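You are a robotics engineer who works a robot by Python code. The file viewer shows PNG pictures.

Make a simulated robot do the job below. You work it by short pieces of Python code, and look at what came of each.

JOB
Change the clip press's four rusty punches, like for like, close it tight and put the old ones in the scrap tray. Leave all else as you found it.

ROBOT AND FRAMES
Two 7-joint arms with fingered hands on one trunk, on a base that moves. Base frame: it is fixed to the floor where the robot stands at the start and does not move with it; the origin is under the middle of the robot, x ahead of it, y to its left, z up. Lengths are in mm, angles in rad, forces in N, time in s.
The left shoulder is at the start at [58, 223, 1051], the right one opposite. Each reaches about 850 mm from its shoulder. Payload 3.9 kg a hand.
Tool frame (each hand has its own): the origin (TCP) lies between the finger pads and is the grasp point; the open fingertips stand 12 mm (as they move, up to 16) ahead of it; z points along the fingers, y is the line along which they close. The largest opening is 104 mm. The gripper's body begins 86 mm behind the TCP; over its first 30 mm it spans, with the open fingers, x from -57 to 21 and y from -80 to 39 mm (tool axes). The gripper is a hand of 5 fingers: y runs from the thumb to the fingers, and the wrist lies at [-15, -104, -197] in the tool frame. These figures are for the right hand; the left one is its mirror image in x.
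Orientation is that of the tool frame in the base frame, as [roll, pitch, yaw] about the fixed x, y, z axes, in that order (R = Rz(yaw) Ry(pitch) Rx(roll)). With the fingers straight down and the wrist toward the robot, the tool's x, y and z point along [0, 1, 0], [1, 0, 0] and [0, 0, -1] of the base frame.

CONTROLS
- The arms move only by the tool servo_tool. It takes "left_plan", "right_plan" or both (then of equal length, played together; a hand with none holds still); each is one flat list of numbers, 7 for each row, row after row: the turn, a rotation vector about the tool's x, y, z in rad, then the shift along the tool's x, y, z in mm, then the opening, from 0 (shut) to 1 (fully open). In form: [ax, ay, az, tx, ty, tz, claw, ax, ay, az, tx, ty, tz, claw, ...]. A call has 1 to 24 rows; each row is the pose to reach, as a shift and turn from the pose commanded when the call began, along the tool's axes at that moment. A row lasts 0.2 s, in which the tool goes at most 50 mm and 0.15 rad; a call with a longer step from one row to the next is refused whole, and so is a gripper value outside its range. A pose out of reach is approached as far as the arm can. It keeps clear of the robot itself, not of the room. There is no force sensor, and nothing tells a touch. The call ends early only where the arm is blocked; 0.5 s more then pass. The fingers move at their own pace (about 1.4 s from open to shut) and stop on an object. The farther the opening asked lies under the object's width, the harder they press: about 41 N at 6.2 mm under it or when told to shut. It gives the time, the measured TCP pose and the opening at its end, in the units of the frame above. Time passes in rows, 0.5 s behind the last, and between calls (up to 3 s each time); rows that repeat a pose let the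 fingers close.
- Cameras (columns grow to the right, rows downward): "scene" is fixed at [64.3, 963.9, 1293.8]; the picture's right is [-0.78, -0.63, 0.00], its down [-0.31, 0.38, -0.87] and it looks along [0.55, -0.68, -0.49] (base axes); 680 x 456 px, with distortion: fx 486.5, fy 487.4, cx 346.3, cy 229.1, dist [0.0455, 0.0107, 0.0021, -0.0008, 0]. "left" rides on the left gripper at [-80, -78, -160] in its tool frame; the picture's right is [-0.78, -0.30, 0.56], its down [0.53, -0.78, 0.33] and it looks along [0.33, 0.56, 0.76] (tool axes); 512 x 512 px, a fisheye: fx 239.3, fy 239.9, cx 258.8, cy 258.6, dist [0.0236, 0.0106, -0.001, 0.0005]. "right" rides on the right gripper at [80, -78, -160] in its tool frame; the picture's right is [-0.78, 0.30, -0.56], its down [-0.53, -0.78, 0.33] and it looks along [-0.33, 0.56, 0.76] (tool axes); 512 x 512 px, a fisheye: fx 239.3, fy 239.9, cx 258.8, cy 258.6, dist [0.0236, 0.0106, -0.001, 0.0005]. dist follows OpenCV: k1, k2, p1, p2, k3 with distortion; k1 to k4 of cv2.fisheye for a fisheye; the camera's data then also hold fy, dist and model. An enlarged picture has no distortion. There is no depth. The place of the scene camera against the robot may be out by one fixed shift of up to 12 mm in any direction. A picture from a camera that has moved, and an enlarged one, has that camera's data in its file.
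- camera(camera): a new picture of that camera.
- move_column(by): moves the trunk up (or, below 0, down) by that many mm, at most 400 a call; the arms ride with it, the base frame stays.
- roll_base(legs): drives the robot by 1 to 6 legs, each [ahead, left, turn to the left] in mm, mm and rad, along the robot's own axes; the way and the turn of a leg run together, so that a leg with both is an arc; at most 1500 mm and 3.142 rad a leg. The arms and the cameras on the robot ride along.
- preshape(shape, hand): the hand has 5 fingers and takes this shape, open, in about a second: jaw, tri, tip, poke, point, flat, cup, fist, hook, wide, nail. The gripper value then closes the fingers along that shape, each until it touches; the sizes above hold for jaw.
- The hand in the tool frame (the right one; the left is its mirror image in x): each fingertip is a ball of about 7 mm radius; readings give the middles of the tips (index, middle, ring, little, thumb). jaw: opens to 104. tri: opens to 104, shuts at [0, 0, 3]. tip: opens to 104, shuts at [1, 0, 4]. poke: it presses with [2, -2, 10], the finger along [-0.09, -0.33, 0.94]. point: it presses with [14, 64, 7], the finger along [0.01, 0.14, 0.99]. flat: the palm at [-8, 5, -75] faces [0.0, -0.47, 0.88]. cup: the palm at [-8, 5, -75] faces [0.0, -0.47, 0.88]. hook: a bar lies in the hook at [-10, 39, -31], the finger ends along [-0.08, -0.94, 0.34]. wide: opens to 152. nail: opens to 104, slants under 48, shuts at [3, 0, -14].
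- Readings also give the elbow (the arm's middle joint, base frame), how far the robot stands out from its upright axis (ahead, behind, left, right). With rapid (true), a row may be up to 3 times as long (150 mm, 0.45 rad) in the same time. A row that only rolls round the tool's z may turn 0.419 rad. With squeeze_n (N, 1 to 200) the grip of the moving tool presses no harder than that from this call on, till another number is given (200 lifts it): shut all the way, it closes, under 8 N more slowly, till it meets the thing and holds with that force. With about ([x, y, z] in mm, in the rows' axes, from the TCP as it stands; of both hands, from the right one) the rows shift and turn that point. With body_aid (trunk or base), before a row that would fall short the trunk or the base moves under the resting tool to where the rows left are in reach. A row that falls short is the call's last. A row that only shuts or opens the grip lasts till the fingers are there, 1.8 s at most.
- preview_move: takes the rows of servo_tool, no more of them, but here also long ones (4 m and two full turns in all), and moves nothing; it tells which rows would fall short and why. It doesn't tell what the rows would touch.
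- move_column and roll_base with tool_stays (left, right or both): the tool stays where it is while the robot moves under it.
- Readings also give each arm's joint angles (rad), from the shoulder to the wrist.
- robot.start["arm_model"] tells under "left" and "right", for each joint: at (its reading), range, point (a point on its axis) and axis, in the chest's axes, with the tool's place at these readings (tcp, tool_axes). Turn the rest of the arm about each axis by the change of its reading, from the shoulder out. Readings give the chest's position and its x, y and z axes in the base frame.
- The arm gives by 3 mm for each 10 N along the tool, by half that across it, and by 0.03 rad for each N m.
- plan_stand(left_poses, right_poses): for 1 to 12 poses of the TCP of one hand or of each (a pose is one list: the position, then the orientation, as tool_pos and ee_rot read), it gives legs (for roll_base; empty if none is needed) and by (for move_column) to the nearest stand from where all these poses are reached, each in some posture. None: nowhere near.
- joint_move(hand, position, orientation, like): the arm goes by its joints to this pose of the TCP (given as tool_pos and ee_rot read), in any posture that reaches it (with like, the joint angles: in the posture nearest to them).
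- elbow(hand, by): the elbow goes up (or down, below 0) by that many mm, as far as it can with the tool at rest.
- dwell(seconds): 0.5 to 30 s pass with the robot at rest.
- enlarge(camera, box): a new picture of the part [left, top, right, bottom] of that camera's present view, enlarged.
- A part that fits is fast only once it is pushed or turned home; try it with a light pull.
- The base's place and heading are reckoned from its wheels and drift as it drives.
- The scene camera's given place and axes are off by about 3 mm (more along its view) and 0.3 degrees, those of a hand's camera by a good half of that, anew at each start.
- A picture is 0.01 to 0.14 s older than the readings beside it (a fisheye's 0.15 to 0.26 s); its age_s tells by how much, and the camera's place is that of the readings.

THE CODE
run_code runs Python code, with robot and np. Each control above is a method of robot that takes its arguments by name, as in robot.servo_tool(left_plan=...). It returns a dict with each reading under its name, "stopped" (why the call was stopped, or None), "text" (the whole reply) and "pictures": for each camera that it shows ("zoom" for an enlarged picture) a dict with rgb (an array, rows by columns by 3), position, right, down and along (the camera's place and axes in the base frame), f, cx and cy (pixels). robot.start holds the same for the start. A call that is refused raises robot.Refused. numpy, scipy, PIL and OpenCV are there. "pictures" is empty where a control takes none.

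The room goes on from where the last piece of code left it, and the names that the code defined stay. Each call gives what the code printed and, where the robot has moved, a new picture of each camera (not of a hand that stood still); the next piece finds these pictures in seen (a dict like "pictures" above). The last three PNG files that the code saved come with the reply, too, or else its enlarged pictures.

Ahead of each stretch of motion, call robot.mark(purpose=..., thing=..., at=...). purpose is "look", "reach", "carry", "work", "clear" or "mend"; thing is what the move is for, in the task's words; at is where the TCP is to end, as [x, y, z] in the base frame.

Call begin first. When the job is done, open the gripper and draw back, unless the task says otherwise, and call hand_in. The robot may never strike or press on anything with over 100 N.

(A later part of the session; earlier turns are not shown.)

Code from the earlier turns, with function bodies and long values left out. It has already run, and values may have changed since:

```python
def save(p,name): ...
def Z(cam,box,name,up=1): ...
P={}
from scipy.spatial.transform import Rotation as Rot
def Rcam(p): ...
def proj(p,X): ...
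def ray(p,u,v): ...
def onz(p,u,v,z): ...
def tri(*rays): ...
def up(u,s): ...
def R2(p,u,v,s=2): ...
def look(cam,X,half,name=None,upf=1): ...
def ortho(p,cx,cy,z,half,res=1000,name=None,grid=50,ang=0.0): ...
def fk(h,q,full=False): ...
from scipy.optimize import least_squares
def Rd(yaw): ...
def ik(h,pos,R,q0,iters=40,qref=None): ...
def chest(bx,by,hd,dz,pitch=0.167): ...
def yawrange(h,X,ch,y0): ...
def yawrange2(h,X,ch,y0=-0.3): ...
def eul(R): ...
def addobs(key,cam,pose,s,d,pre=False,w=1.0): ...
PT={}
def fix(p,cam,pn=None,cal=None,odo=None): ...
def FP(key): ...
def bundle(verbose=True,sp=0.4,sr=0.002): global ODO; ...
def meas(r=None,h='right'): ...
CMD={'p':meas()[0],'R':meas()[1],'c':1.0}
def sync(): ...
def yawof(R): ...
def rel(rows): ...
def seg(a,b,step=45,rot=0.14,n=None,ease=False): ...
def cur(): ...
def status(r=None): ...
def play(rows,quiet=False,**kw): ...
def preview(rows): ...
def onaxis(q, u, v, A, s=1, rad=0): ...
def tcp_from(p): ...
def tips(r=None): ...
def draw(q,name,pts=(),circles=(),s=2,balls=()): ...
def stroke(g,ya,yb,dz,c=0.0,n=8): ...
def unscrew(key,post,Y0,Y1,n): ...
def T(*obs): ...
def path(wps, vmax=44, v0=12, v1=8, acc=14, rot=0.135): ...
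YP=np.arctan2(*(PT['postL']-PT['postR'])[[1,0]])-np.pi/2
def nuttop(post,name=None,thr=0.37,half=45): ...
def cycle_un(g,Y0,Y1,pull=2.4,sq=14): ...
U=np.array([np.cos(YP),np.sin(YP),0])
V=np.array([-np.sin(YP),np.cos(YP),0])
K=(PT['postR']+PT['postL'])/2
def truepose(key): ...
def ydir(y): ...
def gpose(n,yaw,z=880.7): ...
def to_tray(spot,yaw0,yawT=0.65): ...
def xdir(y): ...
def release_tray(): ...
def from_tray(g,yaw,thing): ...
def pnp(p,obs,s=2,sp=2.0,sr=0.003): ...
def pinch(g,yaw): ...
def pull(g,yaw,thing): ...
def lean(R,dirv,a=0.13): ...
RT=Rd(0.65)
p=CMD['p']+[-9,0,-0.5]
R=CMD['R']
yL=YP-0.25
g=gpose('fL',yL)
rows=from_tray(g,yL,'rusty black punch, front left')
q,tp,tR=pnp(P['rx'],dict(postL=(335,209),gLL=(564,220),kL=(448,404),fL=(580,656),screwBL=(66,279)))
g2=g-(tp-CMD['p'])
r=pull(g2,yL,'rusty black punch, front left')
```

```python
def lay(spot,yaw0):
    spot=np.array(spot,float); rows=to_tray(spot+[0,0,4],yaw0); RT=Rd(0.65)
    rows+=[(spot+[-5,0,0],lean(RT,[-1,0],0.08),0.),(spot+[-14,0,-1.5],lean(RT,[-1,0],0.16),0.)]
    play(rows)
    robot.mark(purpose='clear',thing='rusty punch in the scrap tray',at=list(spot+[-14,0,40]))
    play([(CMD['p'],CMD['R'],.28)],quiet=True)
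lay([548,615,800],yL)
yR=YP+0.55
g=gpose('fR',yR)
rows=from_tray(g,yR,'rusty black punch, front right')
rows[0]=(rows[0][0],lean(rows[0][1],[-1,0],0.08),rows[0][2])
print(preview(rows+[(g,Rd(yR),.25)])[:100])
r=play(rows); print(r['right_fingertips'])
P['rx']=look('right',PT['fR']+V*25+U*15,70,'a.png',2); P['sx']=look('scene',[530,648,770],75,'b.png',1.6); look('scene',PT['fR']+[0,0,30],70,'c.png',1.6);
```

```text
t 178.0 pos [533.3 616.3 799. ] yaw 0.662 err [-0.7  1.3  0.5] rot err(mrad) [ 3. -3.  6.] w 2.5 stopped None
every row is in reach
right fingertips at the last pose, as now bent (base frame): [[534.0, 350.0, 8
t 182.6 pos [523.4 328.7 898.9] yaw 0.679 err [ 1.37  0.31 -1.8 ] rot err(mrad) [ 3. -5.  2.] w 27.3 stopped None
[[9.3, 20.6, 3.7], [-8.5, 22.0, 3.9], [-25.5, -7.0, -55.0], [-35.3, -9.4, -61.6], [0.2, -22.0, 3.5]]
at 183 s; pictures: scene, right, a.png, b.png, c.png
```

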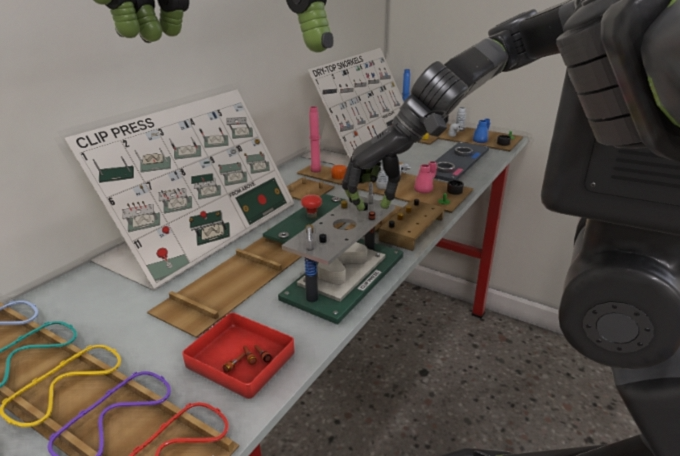

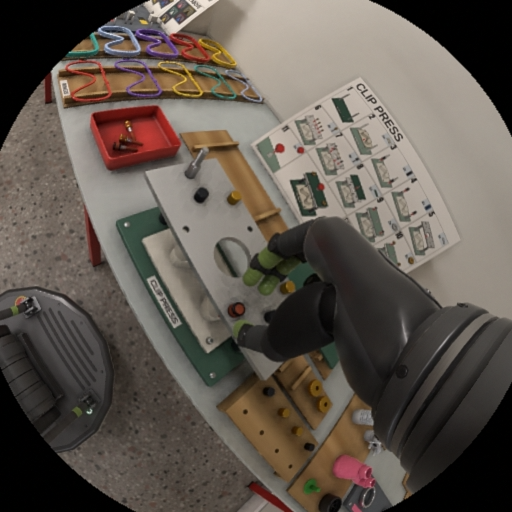

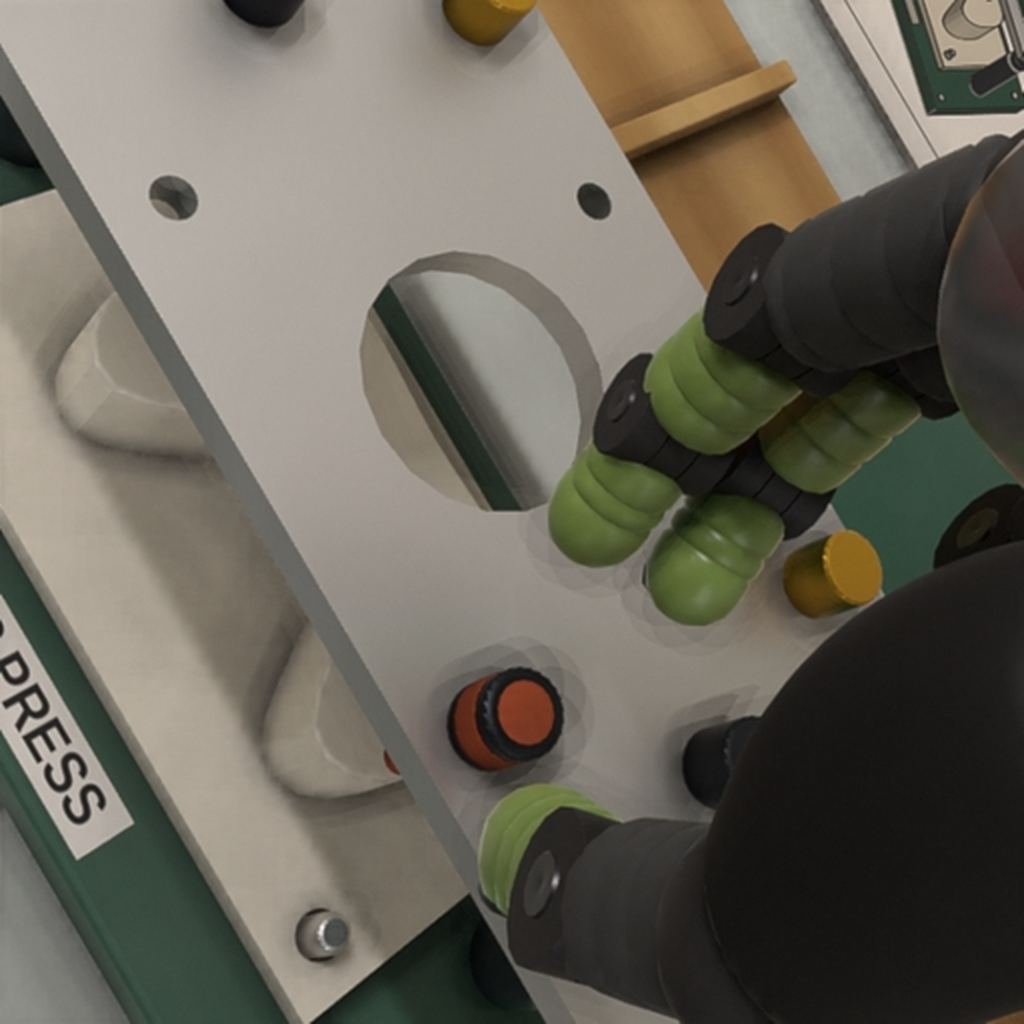

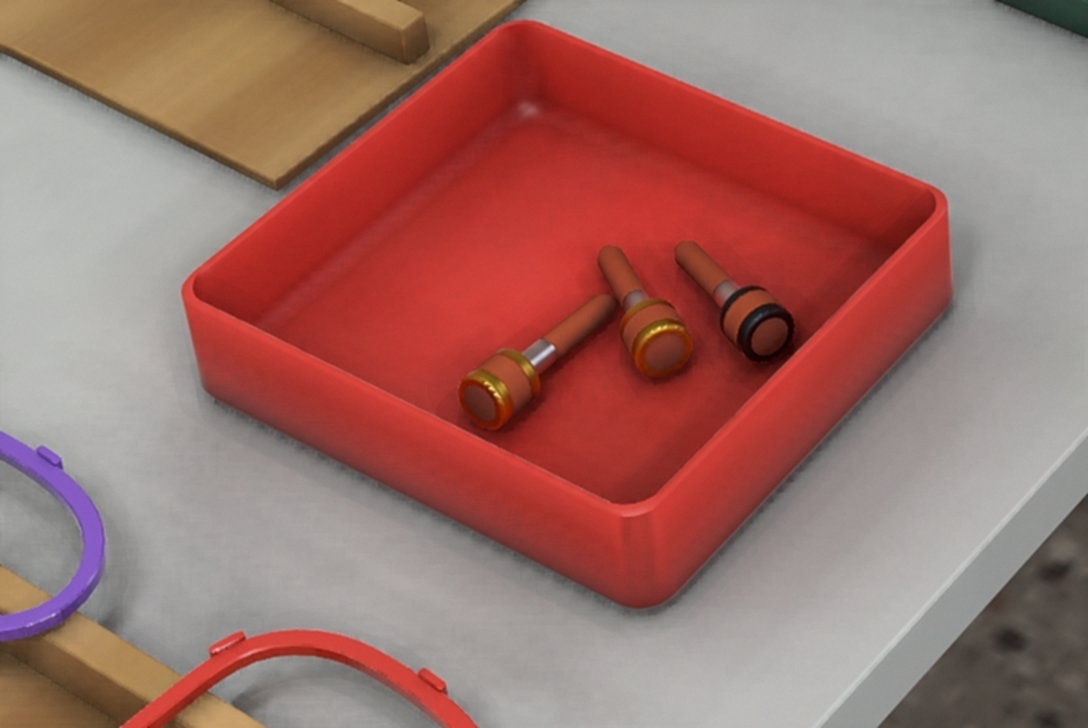

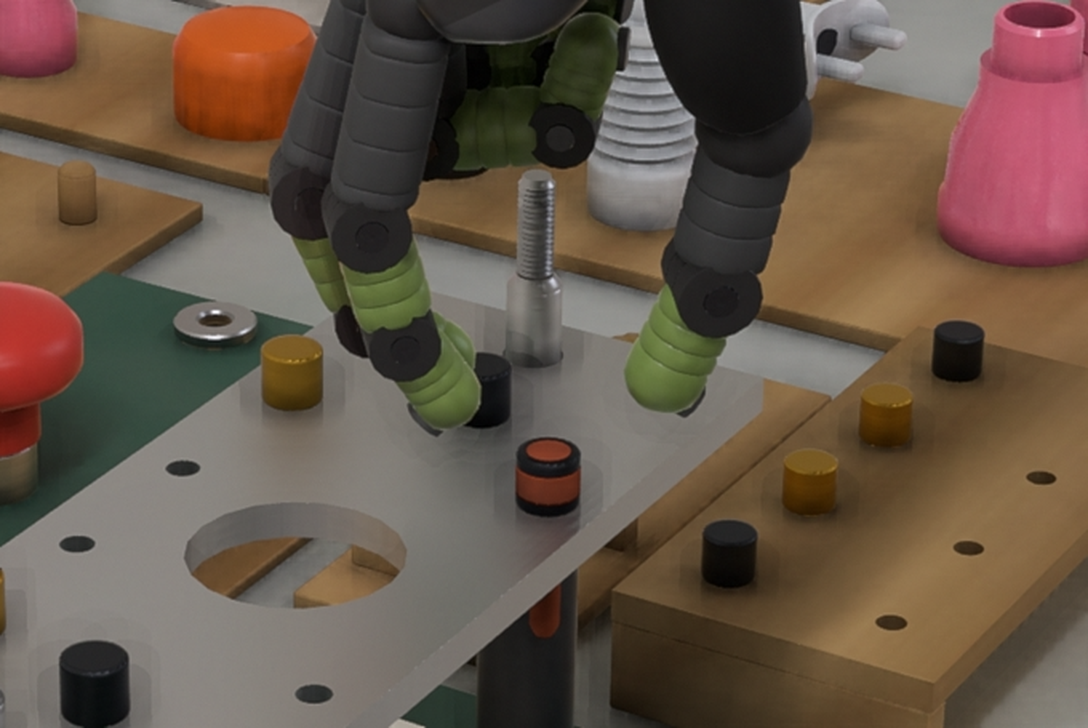

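```python
P['r20']=P['rx']
addobs('r20','right','rn',2,dict(hfL=(173,198),hgL=(594,201),fR=(526,713),gRR=(853,568)))
addobs('r_fL','right','ro',2,dict(hfL=(386,549),kL=(247,160),hgL=(668,20),screwFR=(943,993)))
addobs('s_hole_fL','scene','s',1.6,dict(hfL=(567,481),hgL=(185,239),hgR=(356,116),kL=(213,420),fR=(945,88)))
addobs('s_hole_gL','scene','s',1.6,dict(hgL=(590,485),hgR=(775,352),gRR=(967,141),postL=(397,542)))
bundle(False,sp=0.8)
for n in ['hfL','fL','hgL','gL','fR','gRR']: print(n,PT[n])
q,tp,tR=pnp(P['rx'],dict(hfL=(173,198),hgL=(594,201),fR=(526,713),gRR=(853,568)))
g2=gpose('fR',yR)-(tp-CMD['p'])
r=pinch(g2,yR); print(r['right_fingertips'])
r=pull(g2,yR,'rusty black punch, front right'); status(); print(r['right_fingertips'])
P['s_hole_fR']=look('scene',PT['fR']+[0,0,15],40,'b.png',1.6); P['r_fR']=look('right',PT['fR']+[0,0,20],45,'a.png',2)
```

```text
rms 0.8330522048037392 [('l1', 'topFR', array([-1.5, -2.6])), ('l_up1', 'topBR', array([1.6, 2. ])), ('l_up1', 'topFR', array([-2.2, -3.2])), ('s1', 'topFL', array([ 0.7, -3.9])), ('s1', 'topBL', array([-2.4, -0.8])), ('s2', 'topBR', array([-1. , -1.7]))]
right [ 0.17 -0.93  0.54] [ 1.37 -0.33 -1.88]
left [-0.95 -0.61  0.74] [2.9  0.22 1.23]
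scene [ -0.63   9.46 -11.82] [ 1.77  3.   -1.61]
odo [-3.06 -1.7  -0.62] sd right [0.84 0.59 1.06] [1.19 1.13 1.44]
hfL [512.07 416.8  866.75]
fL [512.09 416.97 879.15]
hgL [585.66 400.73 866.71]
gL [585.22 401.15 879.22]
fR [523.17 329.1  878.87]
gRR [592.96 324.78 878.66]
pnp rms 0.328129019310766 true-cmd [2.37 1.11 1.88] rot [-1.93 -7.8   1.63]
t 184.9 pos [518.3 328.7 879. ] yaw 0.679 err [-1.33  1.65  0.18] rot err(mrad) [ 3. -5.  2.] w 2.5 stopped None
[[8.3, 4.9, 3.6], [-9.1, 14.0, 4.3], [-25.1, -7.2, -56.9], [-36.1, -8.6, -62.5], [1.3, -5.1, 1.9]]
t 186.6 pos [518.9 327.2 922.9] yaw 0.678 err [-0.73  0.15  0.08] rot err(mrad) [ 4. -5.  1.] w 0.0 stopped None
[[7.8, 5.1, 4.7], [-9.1, 14.0, 4.3], [-24.4, -5.4, -63.3], [-37.5, -6.5, -68.6], [0.9, -4.6, 2.4]]
at 187 s; pictures: scene, right, b.png, a.png
```

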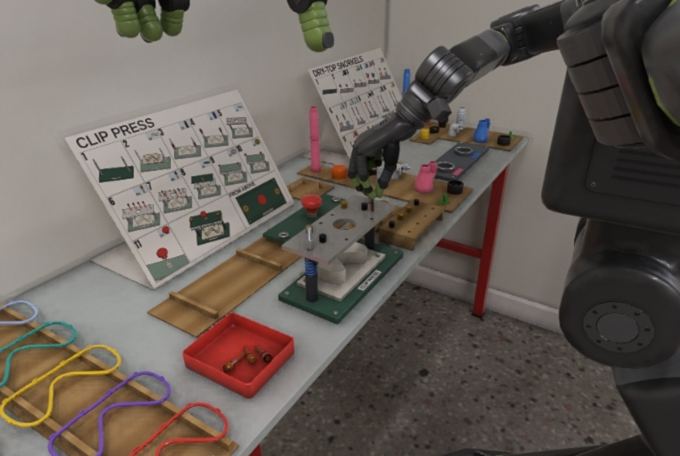

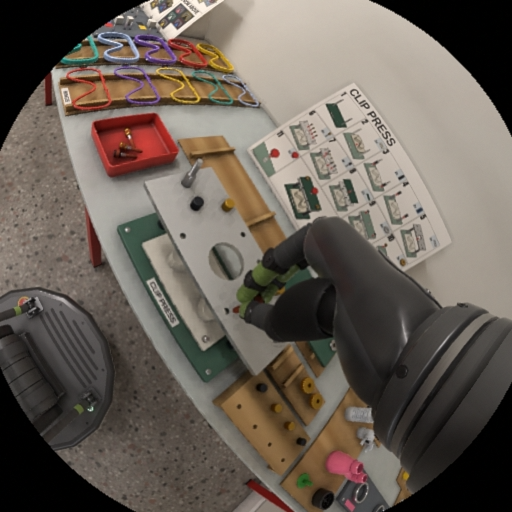

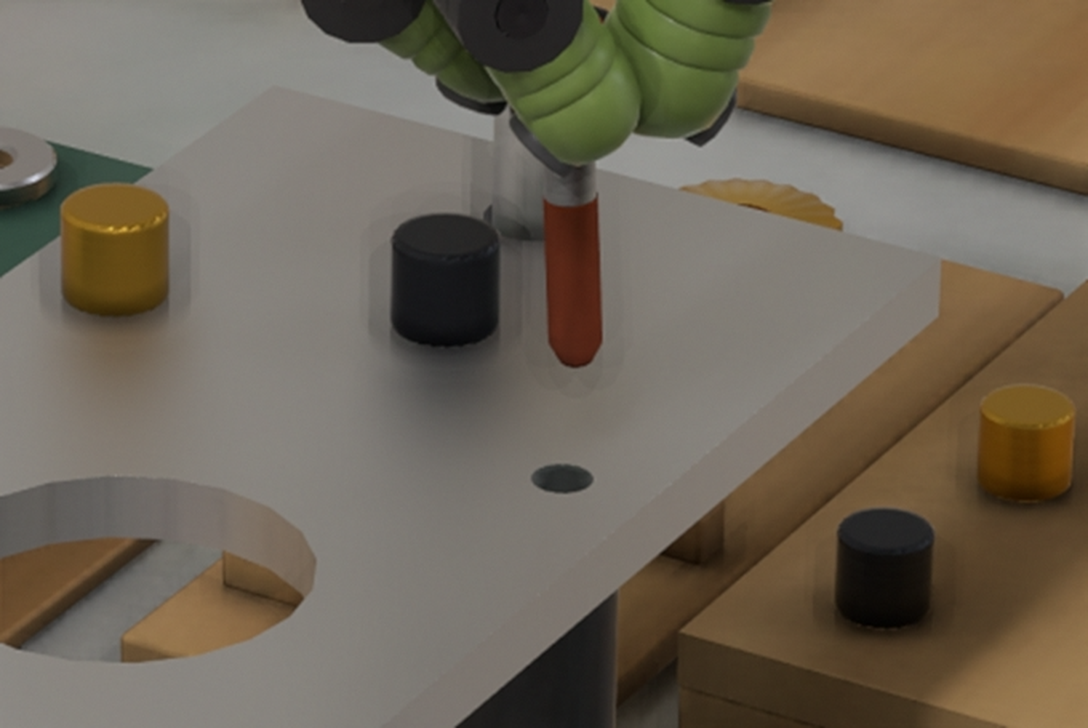

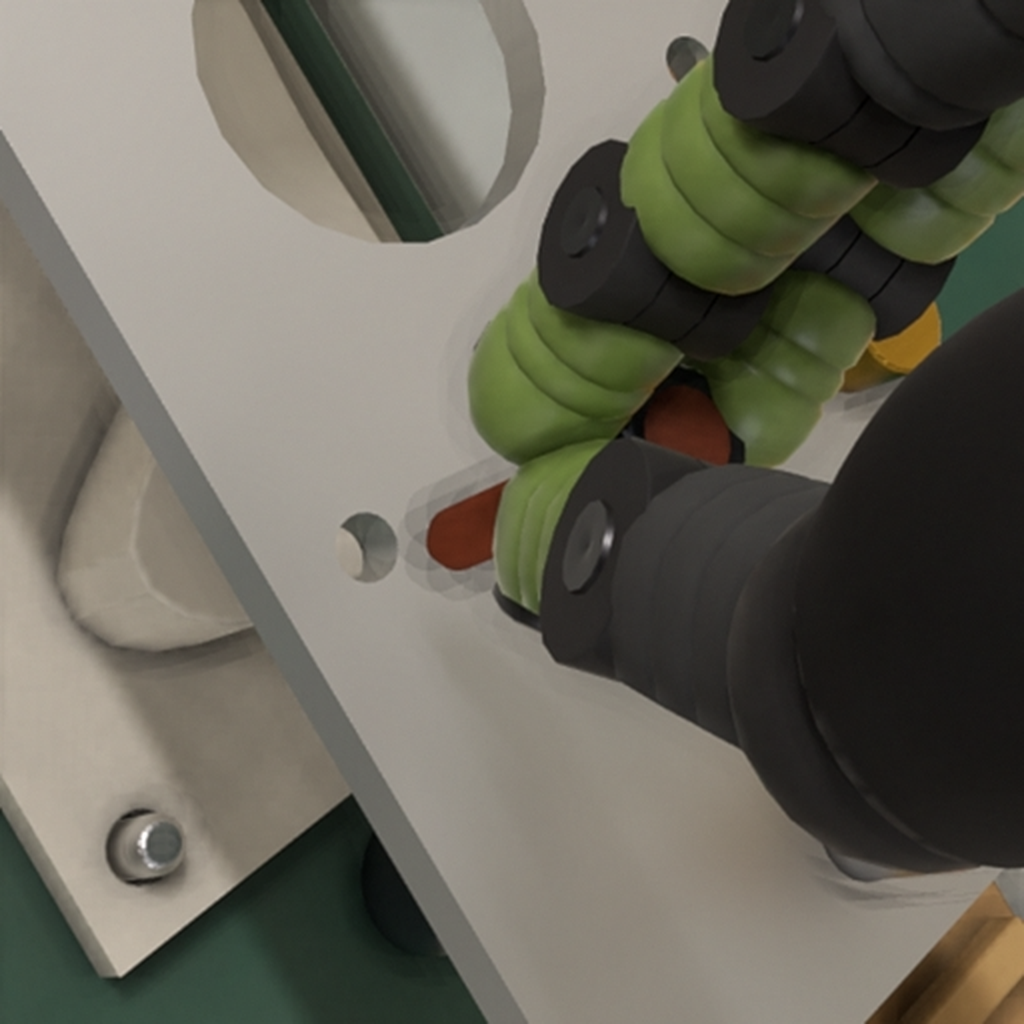

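```python
addobs('s_hole_fR','scene','s',1.6,dict(hfR=(562,478),kR=(446,237),gRR=(116,205)))
addobs('r_fR','right','rp',2,dict(hfR=(366,547)))
lay([572,645,800],yR)
p=CMD['p'].copy(); gN=PT['new1']+[0,0,1.4]-1.5*ydir(YP); print(PT['new1'])
robot.mark(purpose='reach',thing='new gold punch',at=list(gN))
rows=path([(p+[0,0,45],0.65,.28),([p[0],p[1]-45,925],0.55,.28),([555,480,955],0.4,.28),([560,280,950],0.2,.28),(gN+[0,12,100],YP,.28),(gN+[0,0,20],YP,.27)],v0=18,v1=8)
rows[0]=(rows[0][0],lean(rows[0][1],[-1,0],0.08),rows[0][2])
print(len(rows),preview(rows+[(gN,Rd(YP),.25)])[:100]); print(np.array([x[0] for x in rows]).round())
```

```text
t 190.2 pos [556.4 647.  798.9] yaw 0.659 err [-1.6  2.   0.4] rot err(mrad) [ 2. -5.  3.] w 1.0 stopped None
[567.21 161.2  794.32]
18 right hand would fall short: row 19 (row 19: joint 5 at its end (1 is at the shoulder); short by 14.
[[558. 645. 816.]
 [558. 645. 847.]
 [558. 632. 888.]
 [558. 605. 921.]
 [557. 567. 940.]
 [556. 525. 950.]
 [555. 482. 955.]
 [555. 439. 955.]
 [556. 396. 954.]
 [557. 354. 953.]
 [559. 311. 951.]
 [560. 268. 949.]
 [563. 227. 936.]
 [565. 190. 915.]
 [566. 168. 880.]
 [566. 162. 845.]
 [566. 161. 824.]
 [566. 161. 816.]]
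at 192 s; pictures: scene, right
```

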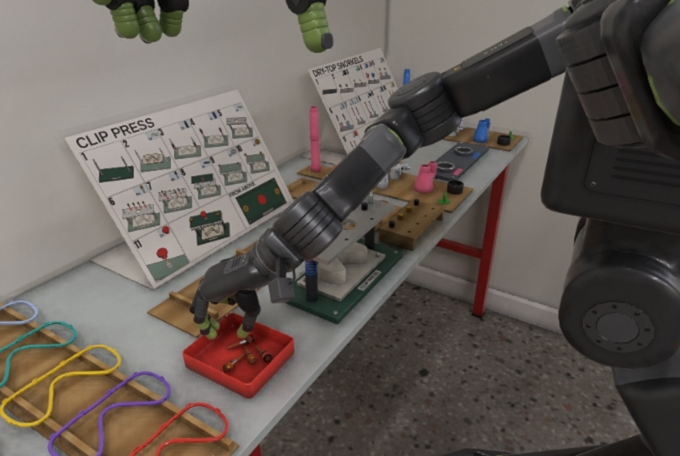

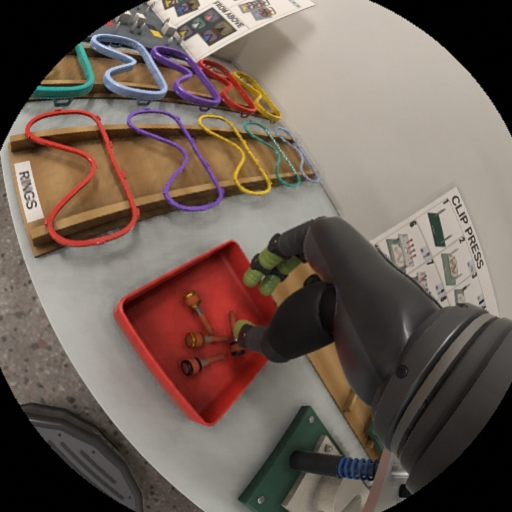

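```python
print(preview(rows+[(gN,Rd(YP),.25)]))
for n in ['new0','new1','new2','new3']:
    for yy in (-0.9,-0.6,-0.3,0.13,0.4):
        gN=PT[n]+[0,0,1.4]-1.5*ydir(yy)
        rr=path([(p+[0,0,45],0.65,.28),([p[0],p[1]-45,925],0.55,.28),([555,480,955],0.4,.28),([560,280,950],(0.4+yy)/2,.28),(gN+[0,12,100],yy,.28),(gN+[0,0,20],yy,.27)],v0=18,v1=8)
        rr=rr[:-1][-23:]
        print(n,yy,len(rr),preview(rr+[(gN,Rd(yy),.25)]).split('\n')[0][:130])
```

```text
right hand would fall short: row 19 (row 19: joint 5 at its end (1 is at the shoulder); short by 14.0 mm and 0.0 rad; another posture of the arm reaches the last pose; with body_aid the robot looks for a place from which the rows are in reach)
right fingertips at the last pose, as now bent (base frame): [[587.0, 173.0, 791.0], [589.0, 156.0, 791.0], [564.0, 137.0, 851.0], [565.0, 125.0, 858.0], [545.0, 159.0, 792.0]]
new0 -0.9 20 every row is in reach
new0 -0.6 18 every row is in reach
new0 -0.3 17 every row is in reach
new0 0.13 16 right hand would fall short: row 17 (row 17: joint 5 at its end (1 is at the shoulder); short by 29.0 mm and 0.0 rad; another post
new0 0.4 16 every row is in reach
new1 -0.9 20 every row is in reach
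new1 -0.6 18 every row is in reach
new1 -0.3 17 every row is in reach
new1 0.13 17 right hand would fall short: row 18 (row 18: joint 5 at its end (1 is at the shoulder); short by 15.0 mm and 0.0 rad; another post
new1 0.4 17 every row is in reach
new2 -0.9 20 every row is in reach
new2 -0.6 18 every row is in reach
new2 -0.3 18 every row is in reach
new2 0.13 18 every row is in reach
new2 0.4 18 every row is in reach
new3 -0.9 20 every row is in reach
new3 -0.6 19 every row is in reach
new3 -0.3 19 every row is in reach
new3 0.13 19 every row is in reach
new3 0.4 19 every row is in reach
at 192 s; pictures: scene
```

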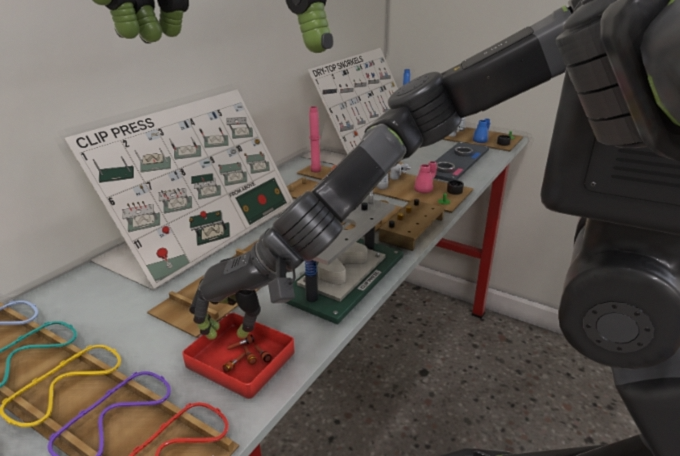

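```python
yN=-0.5
gN=PT['new1']+[0,0,1.4]-1.5*ydir(yN)
rows=path([(p+[0,0,45],0.65,.28),([p[0],p[1]-45,925],0.5,.28),([555,480,955],0.2,.28),([560,280,955],-0.25,.28),(gN+[0,8,100],yN,.28),(gN+[0,0,20],yN,.27)],v0=18,v1=8)
rows[0]=(rows[0][0],lean(rows[0][1],[-1,0],0.08),rows[0][2])
r=play(rows); print(r['right_joint angles'])
```

```text
t 196.6 pos [567.6 163.2 815.4] yaw -0.498 err [ 1.7   1.28 -0.32] rot err(mrad) [3. 0. 2.] w 27.9 stopped None
[1.087, 0.991, -1.798, 2.11, -2.754, 1.492, -1.03]
at 197 s; pictures: scene, right
```

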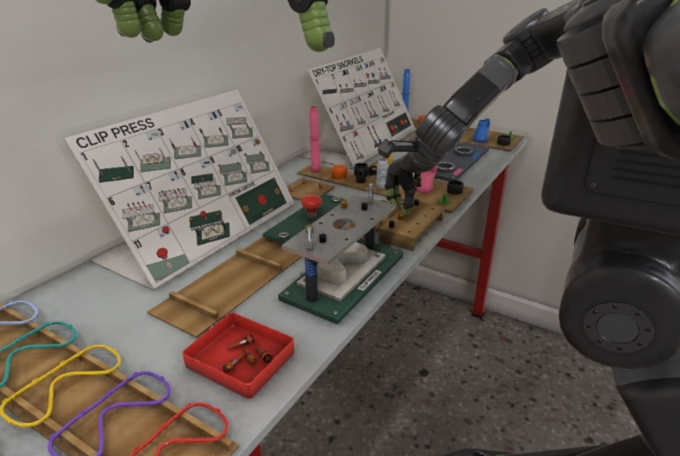

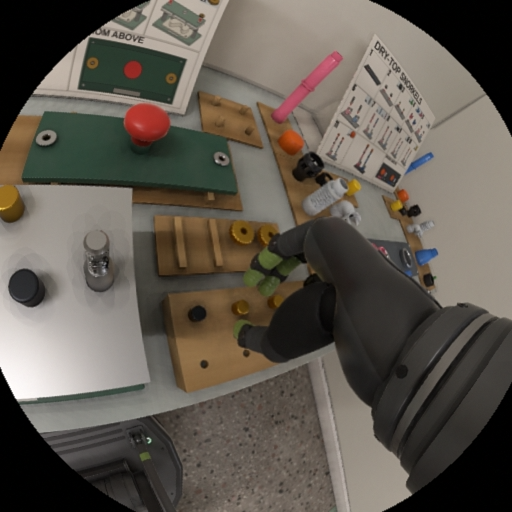

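```python
P['rx']=look('right',PT['new1']+V*20-U*15,70,'a.png',2); P['sx']=look('scene',PT['new1']+[0,0,10],60,'b.png',1.6)
P['s7']=look('scene',[K[0],K[1],872],70,'c.png',1.6); print(tcp_from(P['rx'])[0]-CMD['p'])
```

```text
[ 1.18  0.94 -0.65]
at 197 s; pictures: a.png, b.png, c.png
```

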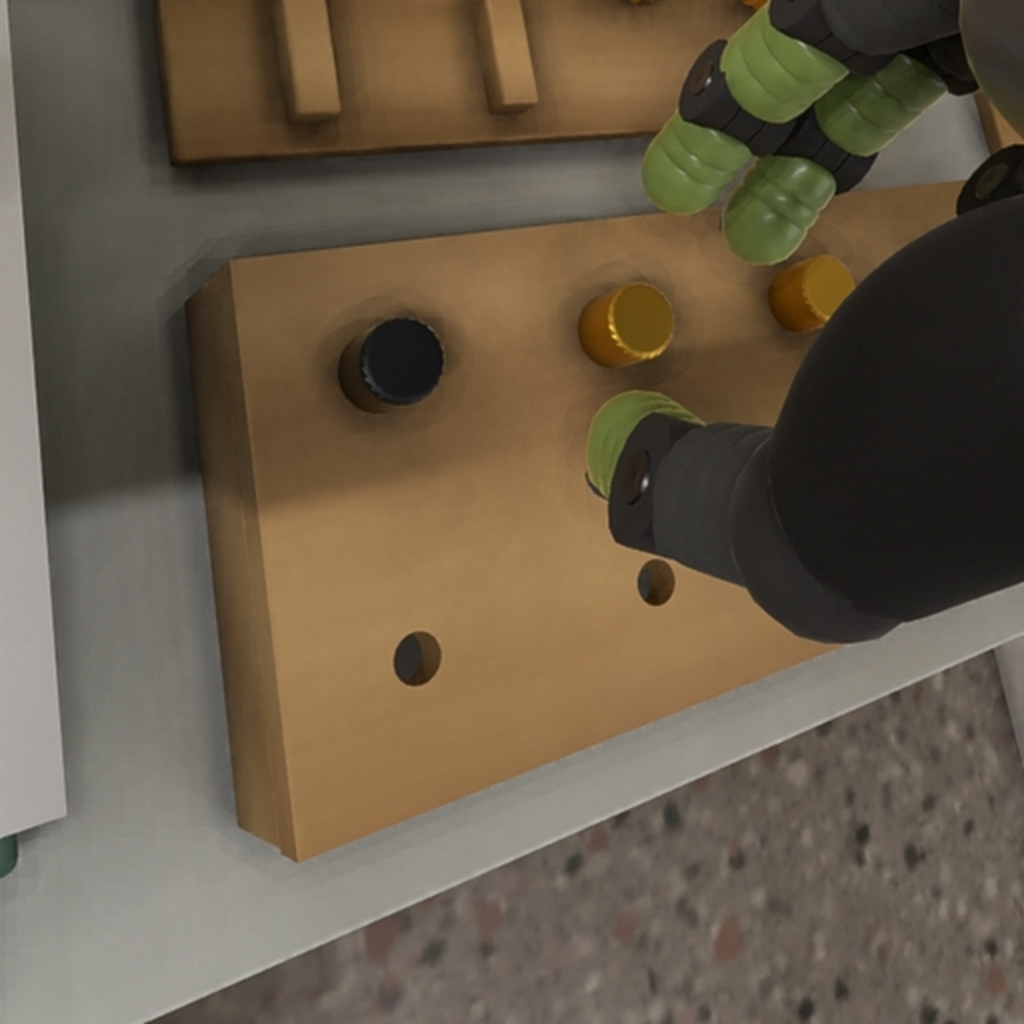

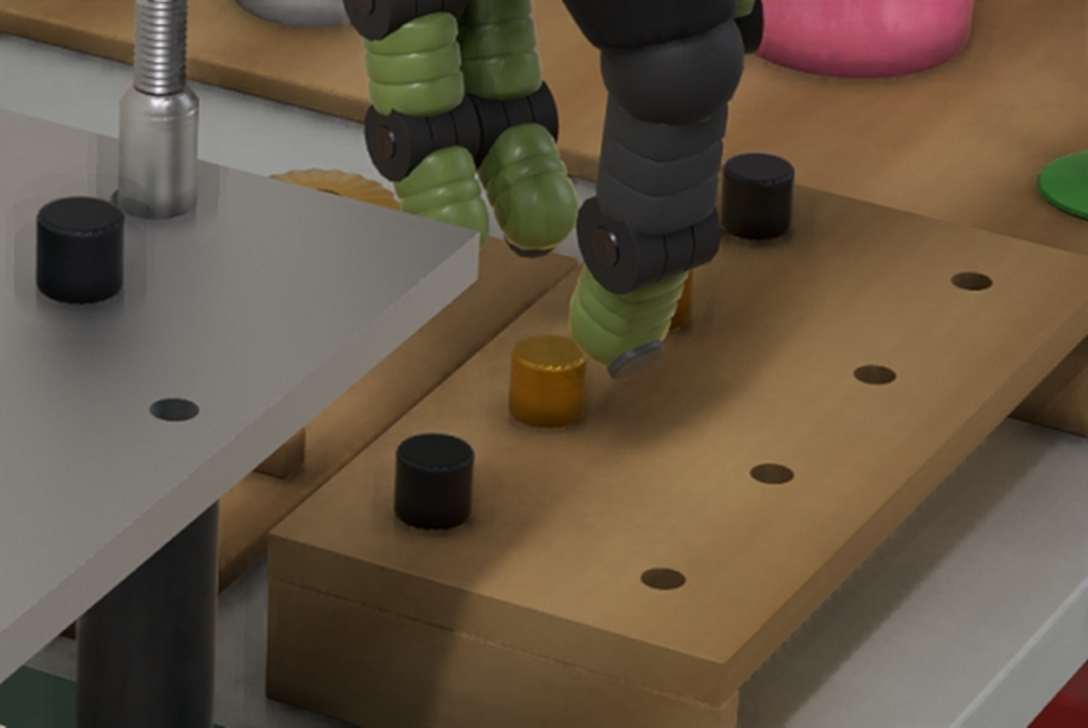

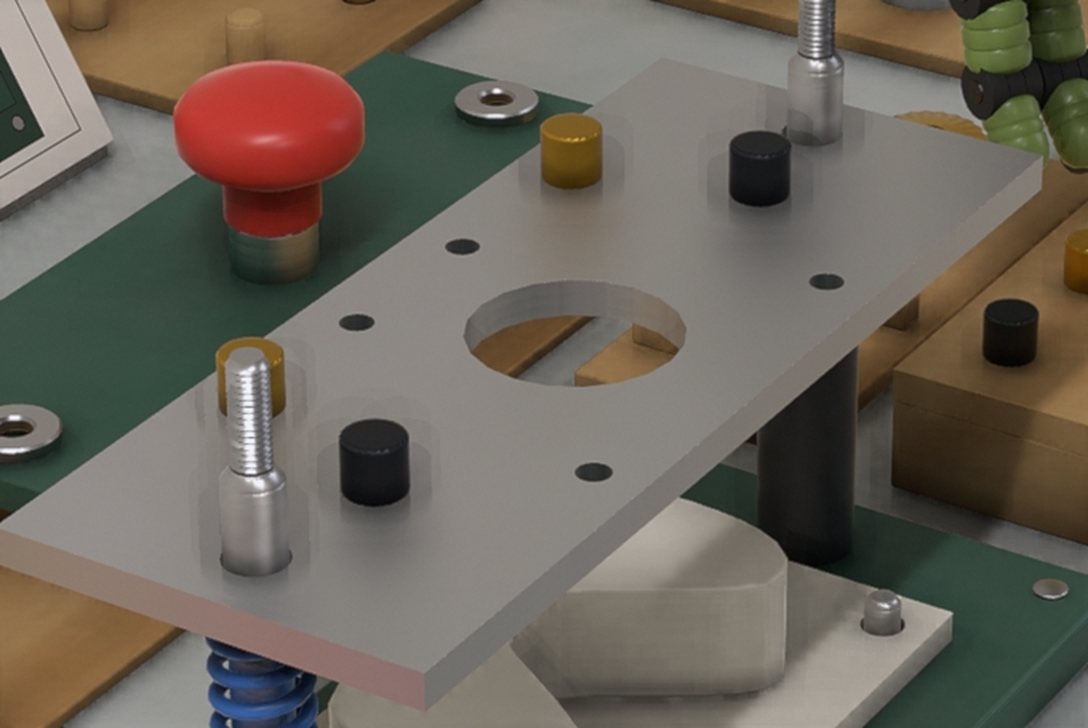

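```python
P['r21']=P['rx'];P['s8']=P['sx']
o21=dict(new0=(403,360),new1=(641,320),hole0=(417,659),hole1=(656,582),sbLF=(171,160))
addobs('r21','right','rq',2,o21)
addobs('s8','scene','s',1.6,dict(new0=(434,449),new1=(548,351),new3=(758,168),hole0=(663,578),hole1=(772,474),hole2=(875,375),hole3=(971,281),hfR=(174,409),kR=(80,214)))
addobs('s7','scene','s',1.6,dict(hgR=(462,246),hgL=(356,322),hfL=(593,472),hfR=(826,282),kL=(374,437),kR=(760,144),gRR=(571,127)))
bundle(False,sp=0.8)
for n in ['hfL','hfR','hgL','new0','new1','new2','new3','hole1']: print(n,PT[n])
q,tp,tR=pnp(P['r21'],o21,sp=1.2)
gN=PT['new1']+[0,0,1.3]-1.5*ydir(yN); g2=gN-(tp-CMD['p'])
r=pinch(g2,yN); print(r['right_fingertips'])
P['rx']=look('right',PT['new1'],35,'a.png',2); P['sx']=look('scene',PT['new1'],35,'b.png',1.6)
```

```text
rms 0.8363865033118507 [('l1', 'topFR', array([-1.5, -2.6])), ('l_up1', 'topBR', array([1.6, 2. ])), ('l_up1', 'topFR', array([-2.2, -3.3])), ('s1', 'topFL', array([ 0.7, -3.9])), ('s1', 'topBL', array([-2.5, -0.7])), ('s2', 'topBR', array([-1.1, -1.7]))]
right [ 0.29 -0.96  0.58] [ 1.3  -0.29 -1.61]
left [-0.87 -0.69  0.78] [2.81 0.33 1.32]
scene [ -0.52   9.24 -10.88] [ 1.76  3.2  -1.65]
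odo [-2.92 -1.67 -0.5 ] sd right [0.83 0.58 1.06] [1.15 1.12 1.38]
hfL [512.14 416.91 867.13]
hfR [523.54 329.42 867.42]
hgL [585.63 400.84 867.06]
new0 [562.06 202.84 794.74]
new1 [567.37 161.3  794.48]
new2 [572.63 119.78 794.33]
new3 [577.93  78.22 794.32]
hole1 [525.76 155.65 782.55]
pnp rms 0.4330098399397951 true-cmd [ 0.68  0.3  -0.93] rot [-0.88  0.7   1.59]
t 198.9 pos [566.6 162.2 795.8] yaw -0.498 err [ 1.23  0.47 -0.91] rot err(mrad) [2. 1. 2.] w 2.8 stopped None
[[9.3, 7.7, 4.3], [-7.7, 9.5, 5.0], [-25.3, -7.1, -57.8], [-36.3, -7.1, -64.3], [0.2, -11.5, 2.6]]
at 199 s; pictures: scene, right, a.png, b.png
```

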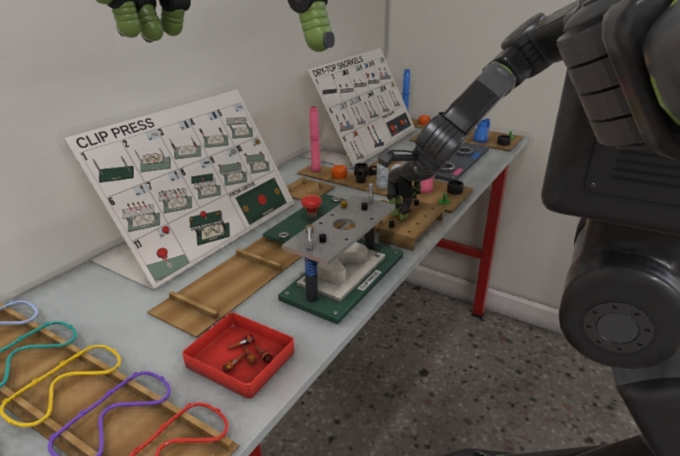

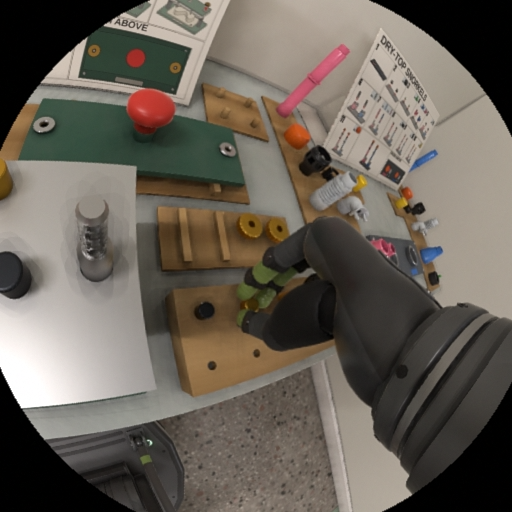

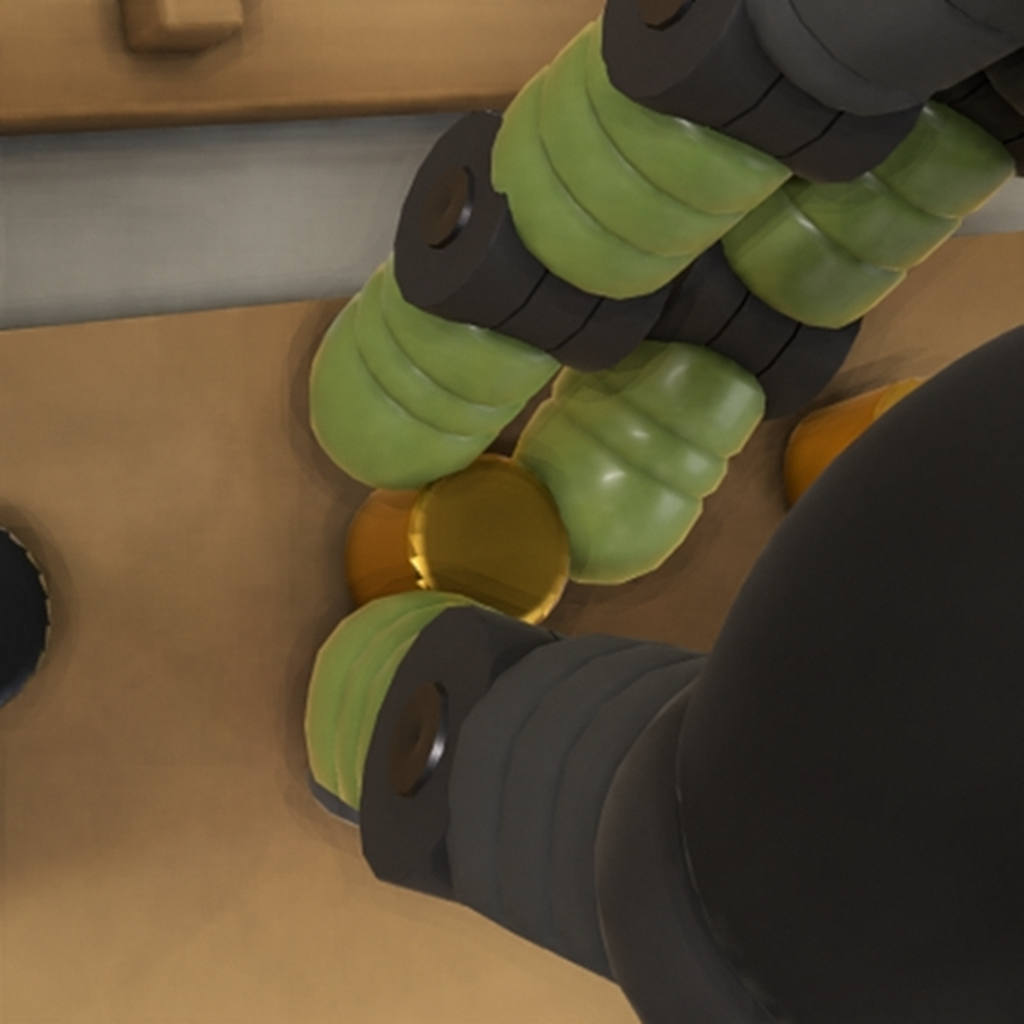

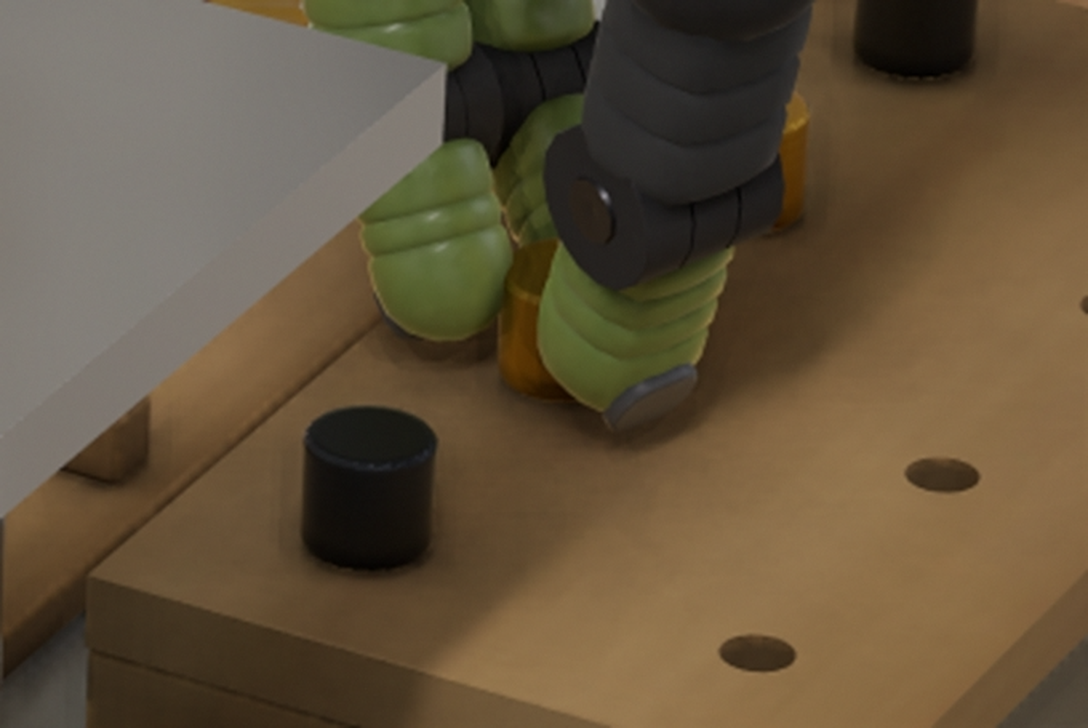

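```python
PT['hgR']=np.r_[PT['gR'][:2],867.2]
def to_hole(hn,yaw0,yaw,thing,side=0):
    p=CMD['p'].copy(); H=PT[hn]; t=np.array([H[0],H[1],867.2+7+43.5])
    robot.mark(purpose='carry',thing=thing,at=[H[0],H[1],881])
    rows=[(p+[0,0,d],Rd(yaw0),0.) for d in (3,9,20,36)]
    sv=CMD['p']; CMD['p']=rows[-1][0]
    xm=(p[0]+t[0])/2+side
    rows+=path([(np.array([p[0],p[1]+6,905]),yaw0+(yaw-yaw0)*.15,0.),(np.array([xm,250,965]),yaw0+(yaw-yaw0)*.55,0.),(t+[0,-12,42],yaw,0.),(t+[0,0,14],yaw,0.),(t,yaw,0.)],v0=26,v1=5)
    CMD['p']=sv
    return rows
rows=to_hole('hgL',yN,YP,'new gold punch'); print(np.array([x[0] for x in rows]).round()); print(preview(rows)[:60])
r=play(rows); print(r['right_fingertips'])
```

```text
[[565. 162. 800.]
 [565. 162. 806.]
 [565. 162. 817.]
 [565. 162. 833.]
 [565. 162. 857.]
 [565. 166. 895.]
 [567. 184. 931.]
 [572. 217. 955.]
 [576. 257. 965.]
 [580. 298. 965.]
 [583. 339. 963.]
 [585. 381. 961.]
 [586. 400. 940.]
 [586. 401. 922.]
 [586. 401. 918.]]
every row is in reach
right fingertips at the last pose, as 
t 202.8 pos [585.5 401.4 917.5] yaw 0.128 err [-0.13  0.56 -0.2 ] rot err(mrad) [-6. -2.  1.] w 3.3 stopped None
[[9.0, 7.6, 3.3], [-8.8, 8.9, 4.1], [-25.1, -3.9, -65.9], [-36.3, -5.4, -71.0], [0.2, -11.5, 2.6]]
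at 203 s; pictures: scene, right
```

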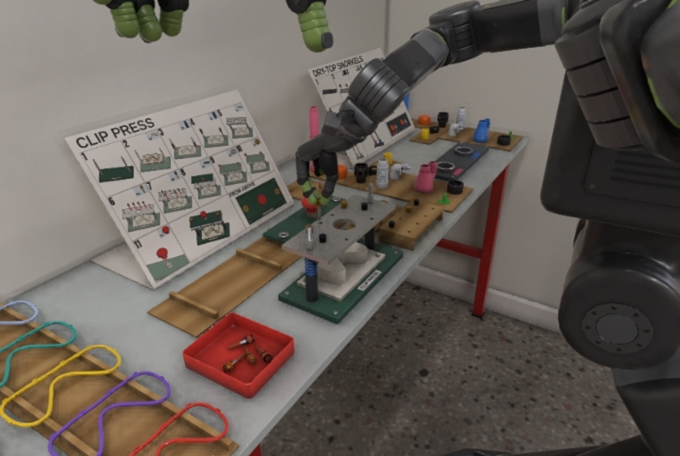

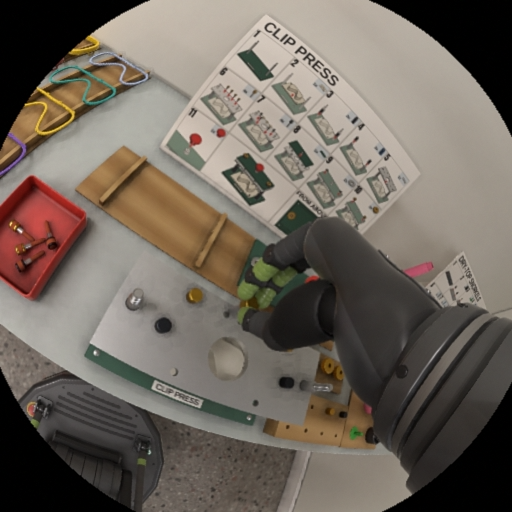

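```python
def holepics(hn):
    H=PT[hn]; P['rx']=look('right',H+[0,0,18],30,'a.png',2); P['sx']=look('scene',H+[0,0,22],32,'b.png',1.6)
holepics('hgL')
```

```text
at 203 s; pictures: a.png, b.png
```

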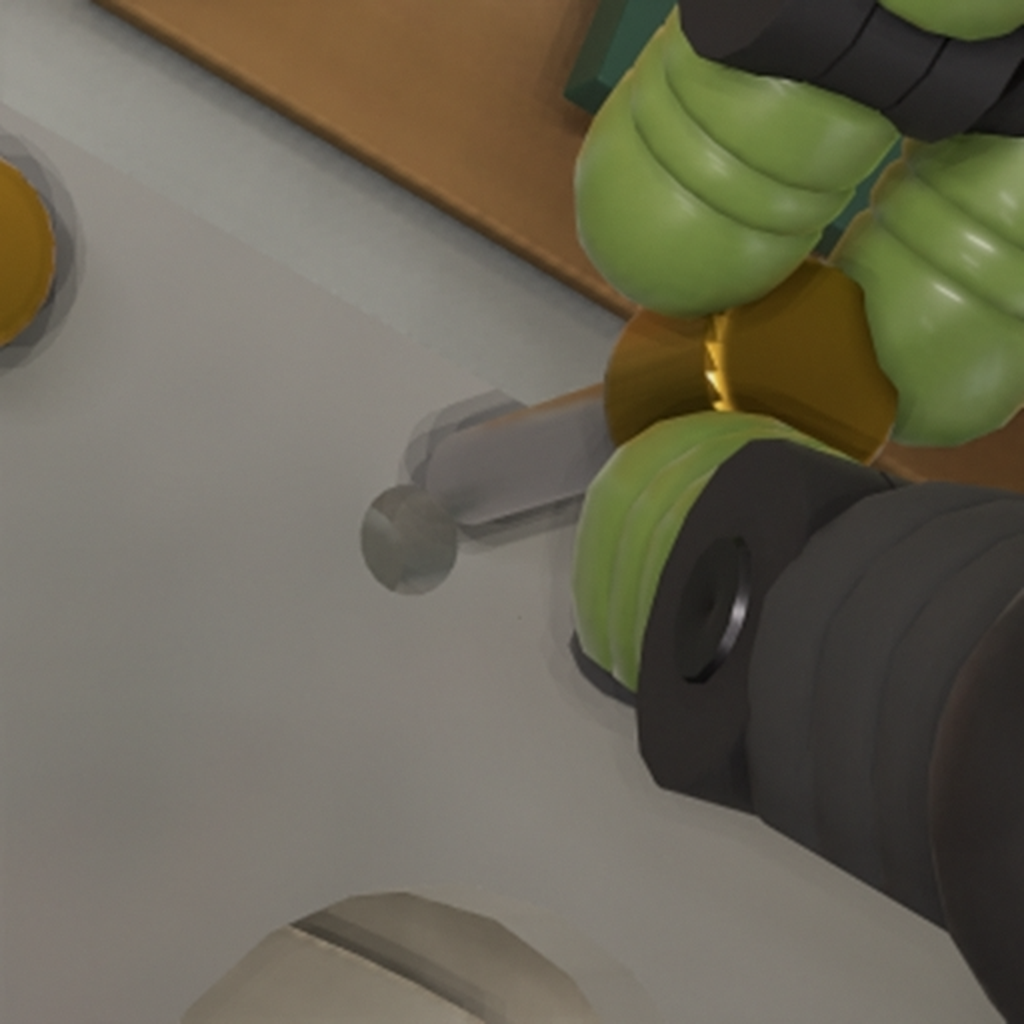

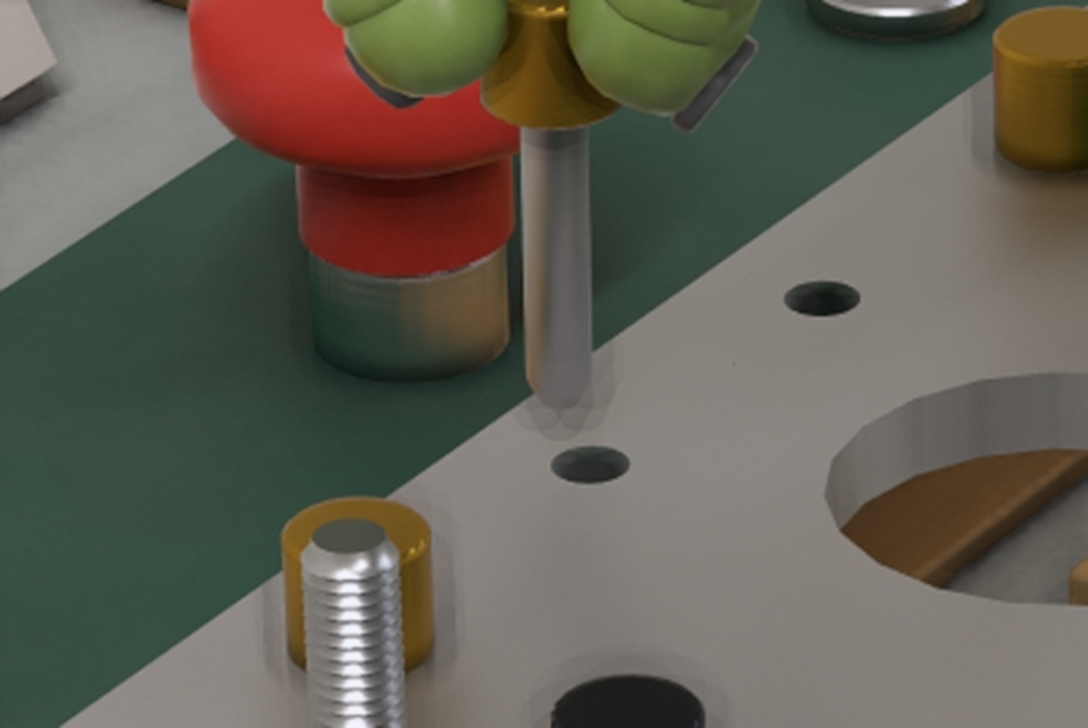

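```python
def anchored(p,cam,H,uv,s):
    q=fix(p,cam); o,d=ray(q,up(uv[0],s),up(uv[1],s)); q['position']=q['position']+(H-(o+d*((H-o)@d))); return q
def pfit(hn,rh,sh,rtip,stip,rhead,sbase,show=True):
    # pixels: hole, tip centre (both cameras), head-top centre (hand camera), head-base centre (scene)
    H=PT[hn]; qr=anchored(P['rx'],'right',H,rh,2); qs=anchored(P['sx'],'scene',H,sh,1.6)
    def f(x):
        t=x[:3]; a=np.array([x[3],x[4],1.]); a/=np.linalg.norm(a); e=[]
        for q,s,X,uv in ((qr,2,t,rtip),(qs,1.6,t,stip),(qr,2,t+a*42,rhead),(qs,1.6,t+a*30,sbase)):
            if uv is None: continue
            o,d=ray(q,up(uv[0],s),up(uv[1],s)); e+=list(np.cross(X-o,d))
        return np.r_[e,0.3*x[3:]]
    s=least_squares(f,np.r_[H+[0,0,7],0,0]); t=s.x[:3]; a=np.array([s.x[3],s.x[4],1.]); a/=np.linalg.norm(a)
    print('tip-hole',t-H,'lean',a[:2]*1000,'res',np.abs(f(s.x)).max().round(2),'tip in tool',CMD['R'].T@(t-CMD['p']))
    if show:
        C=[(t,1.75),(t+a*3,3),(t+a*30,6.3),(t+a*42,6.3),(H,3.4)]
        draw(qr,'a.png',[],C,2); draw(qs,'b.png',[],C,1.6)
    return t,a
t,a=pfit('hgL',(409,540),(590.5,465),(449,481),(560,399),(803,366),(554.5,94))
```

```text
tip-hole [1.6  2.1  7.33] lean [-9.31 -8.97] res 0.18 tip in tool [ 1.88  1.86 43.31]
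at 203 s; pictures: a.png, b.png
```

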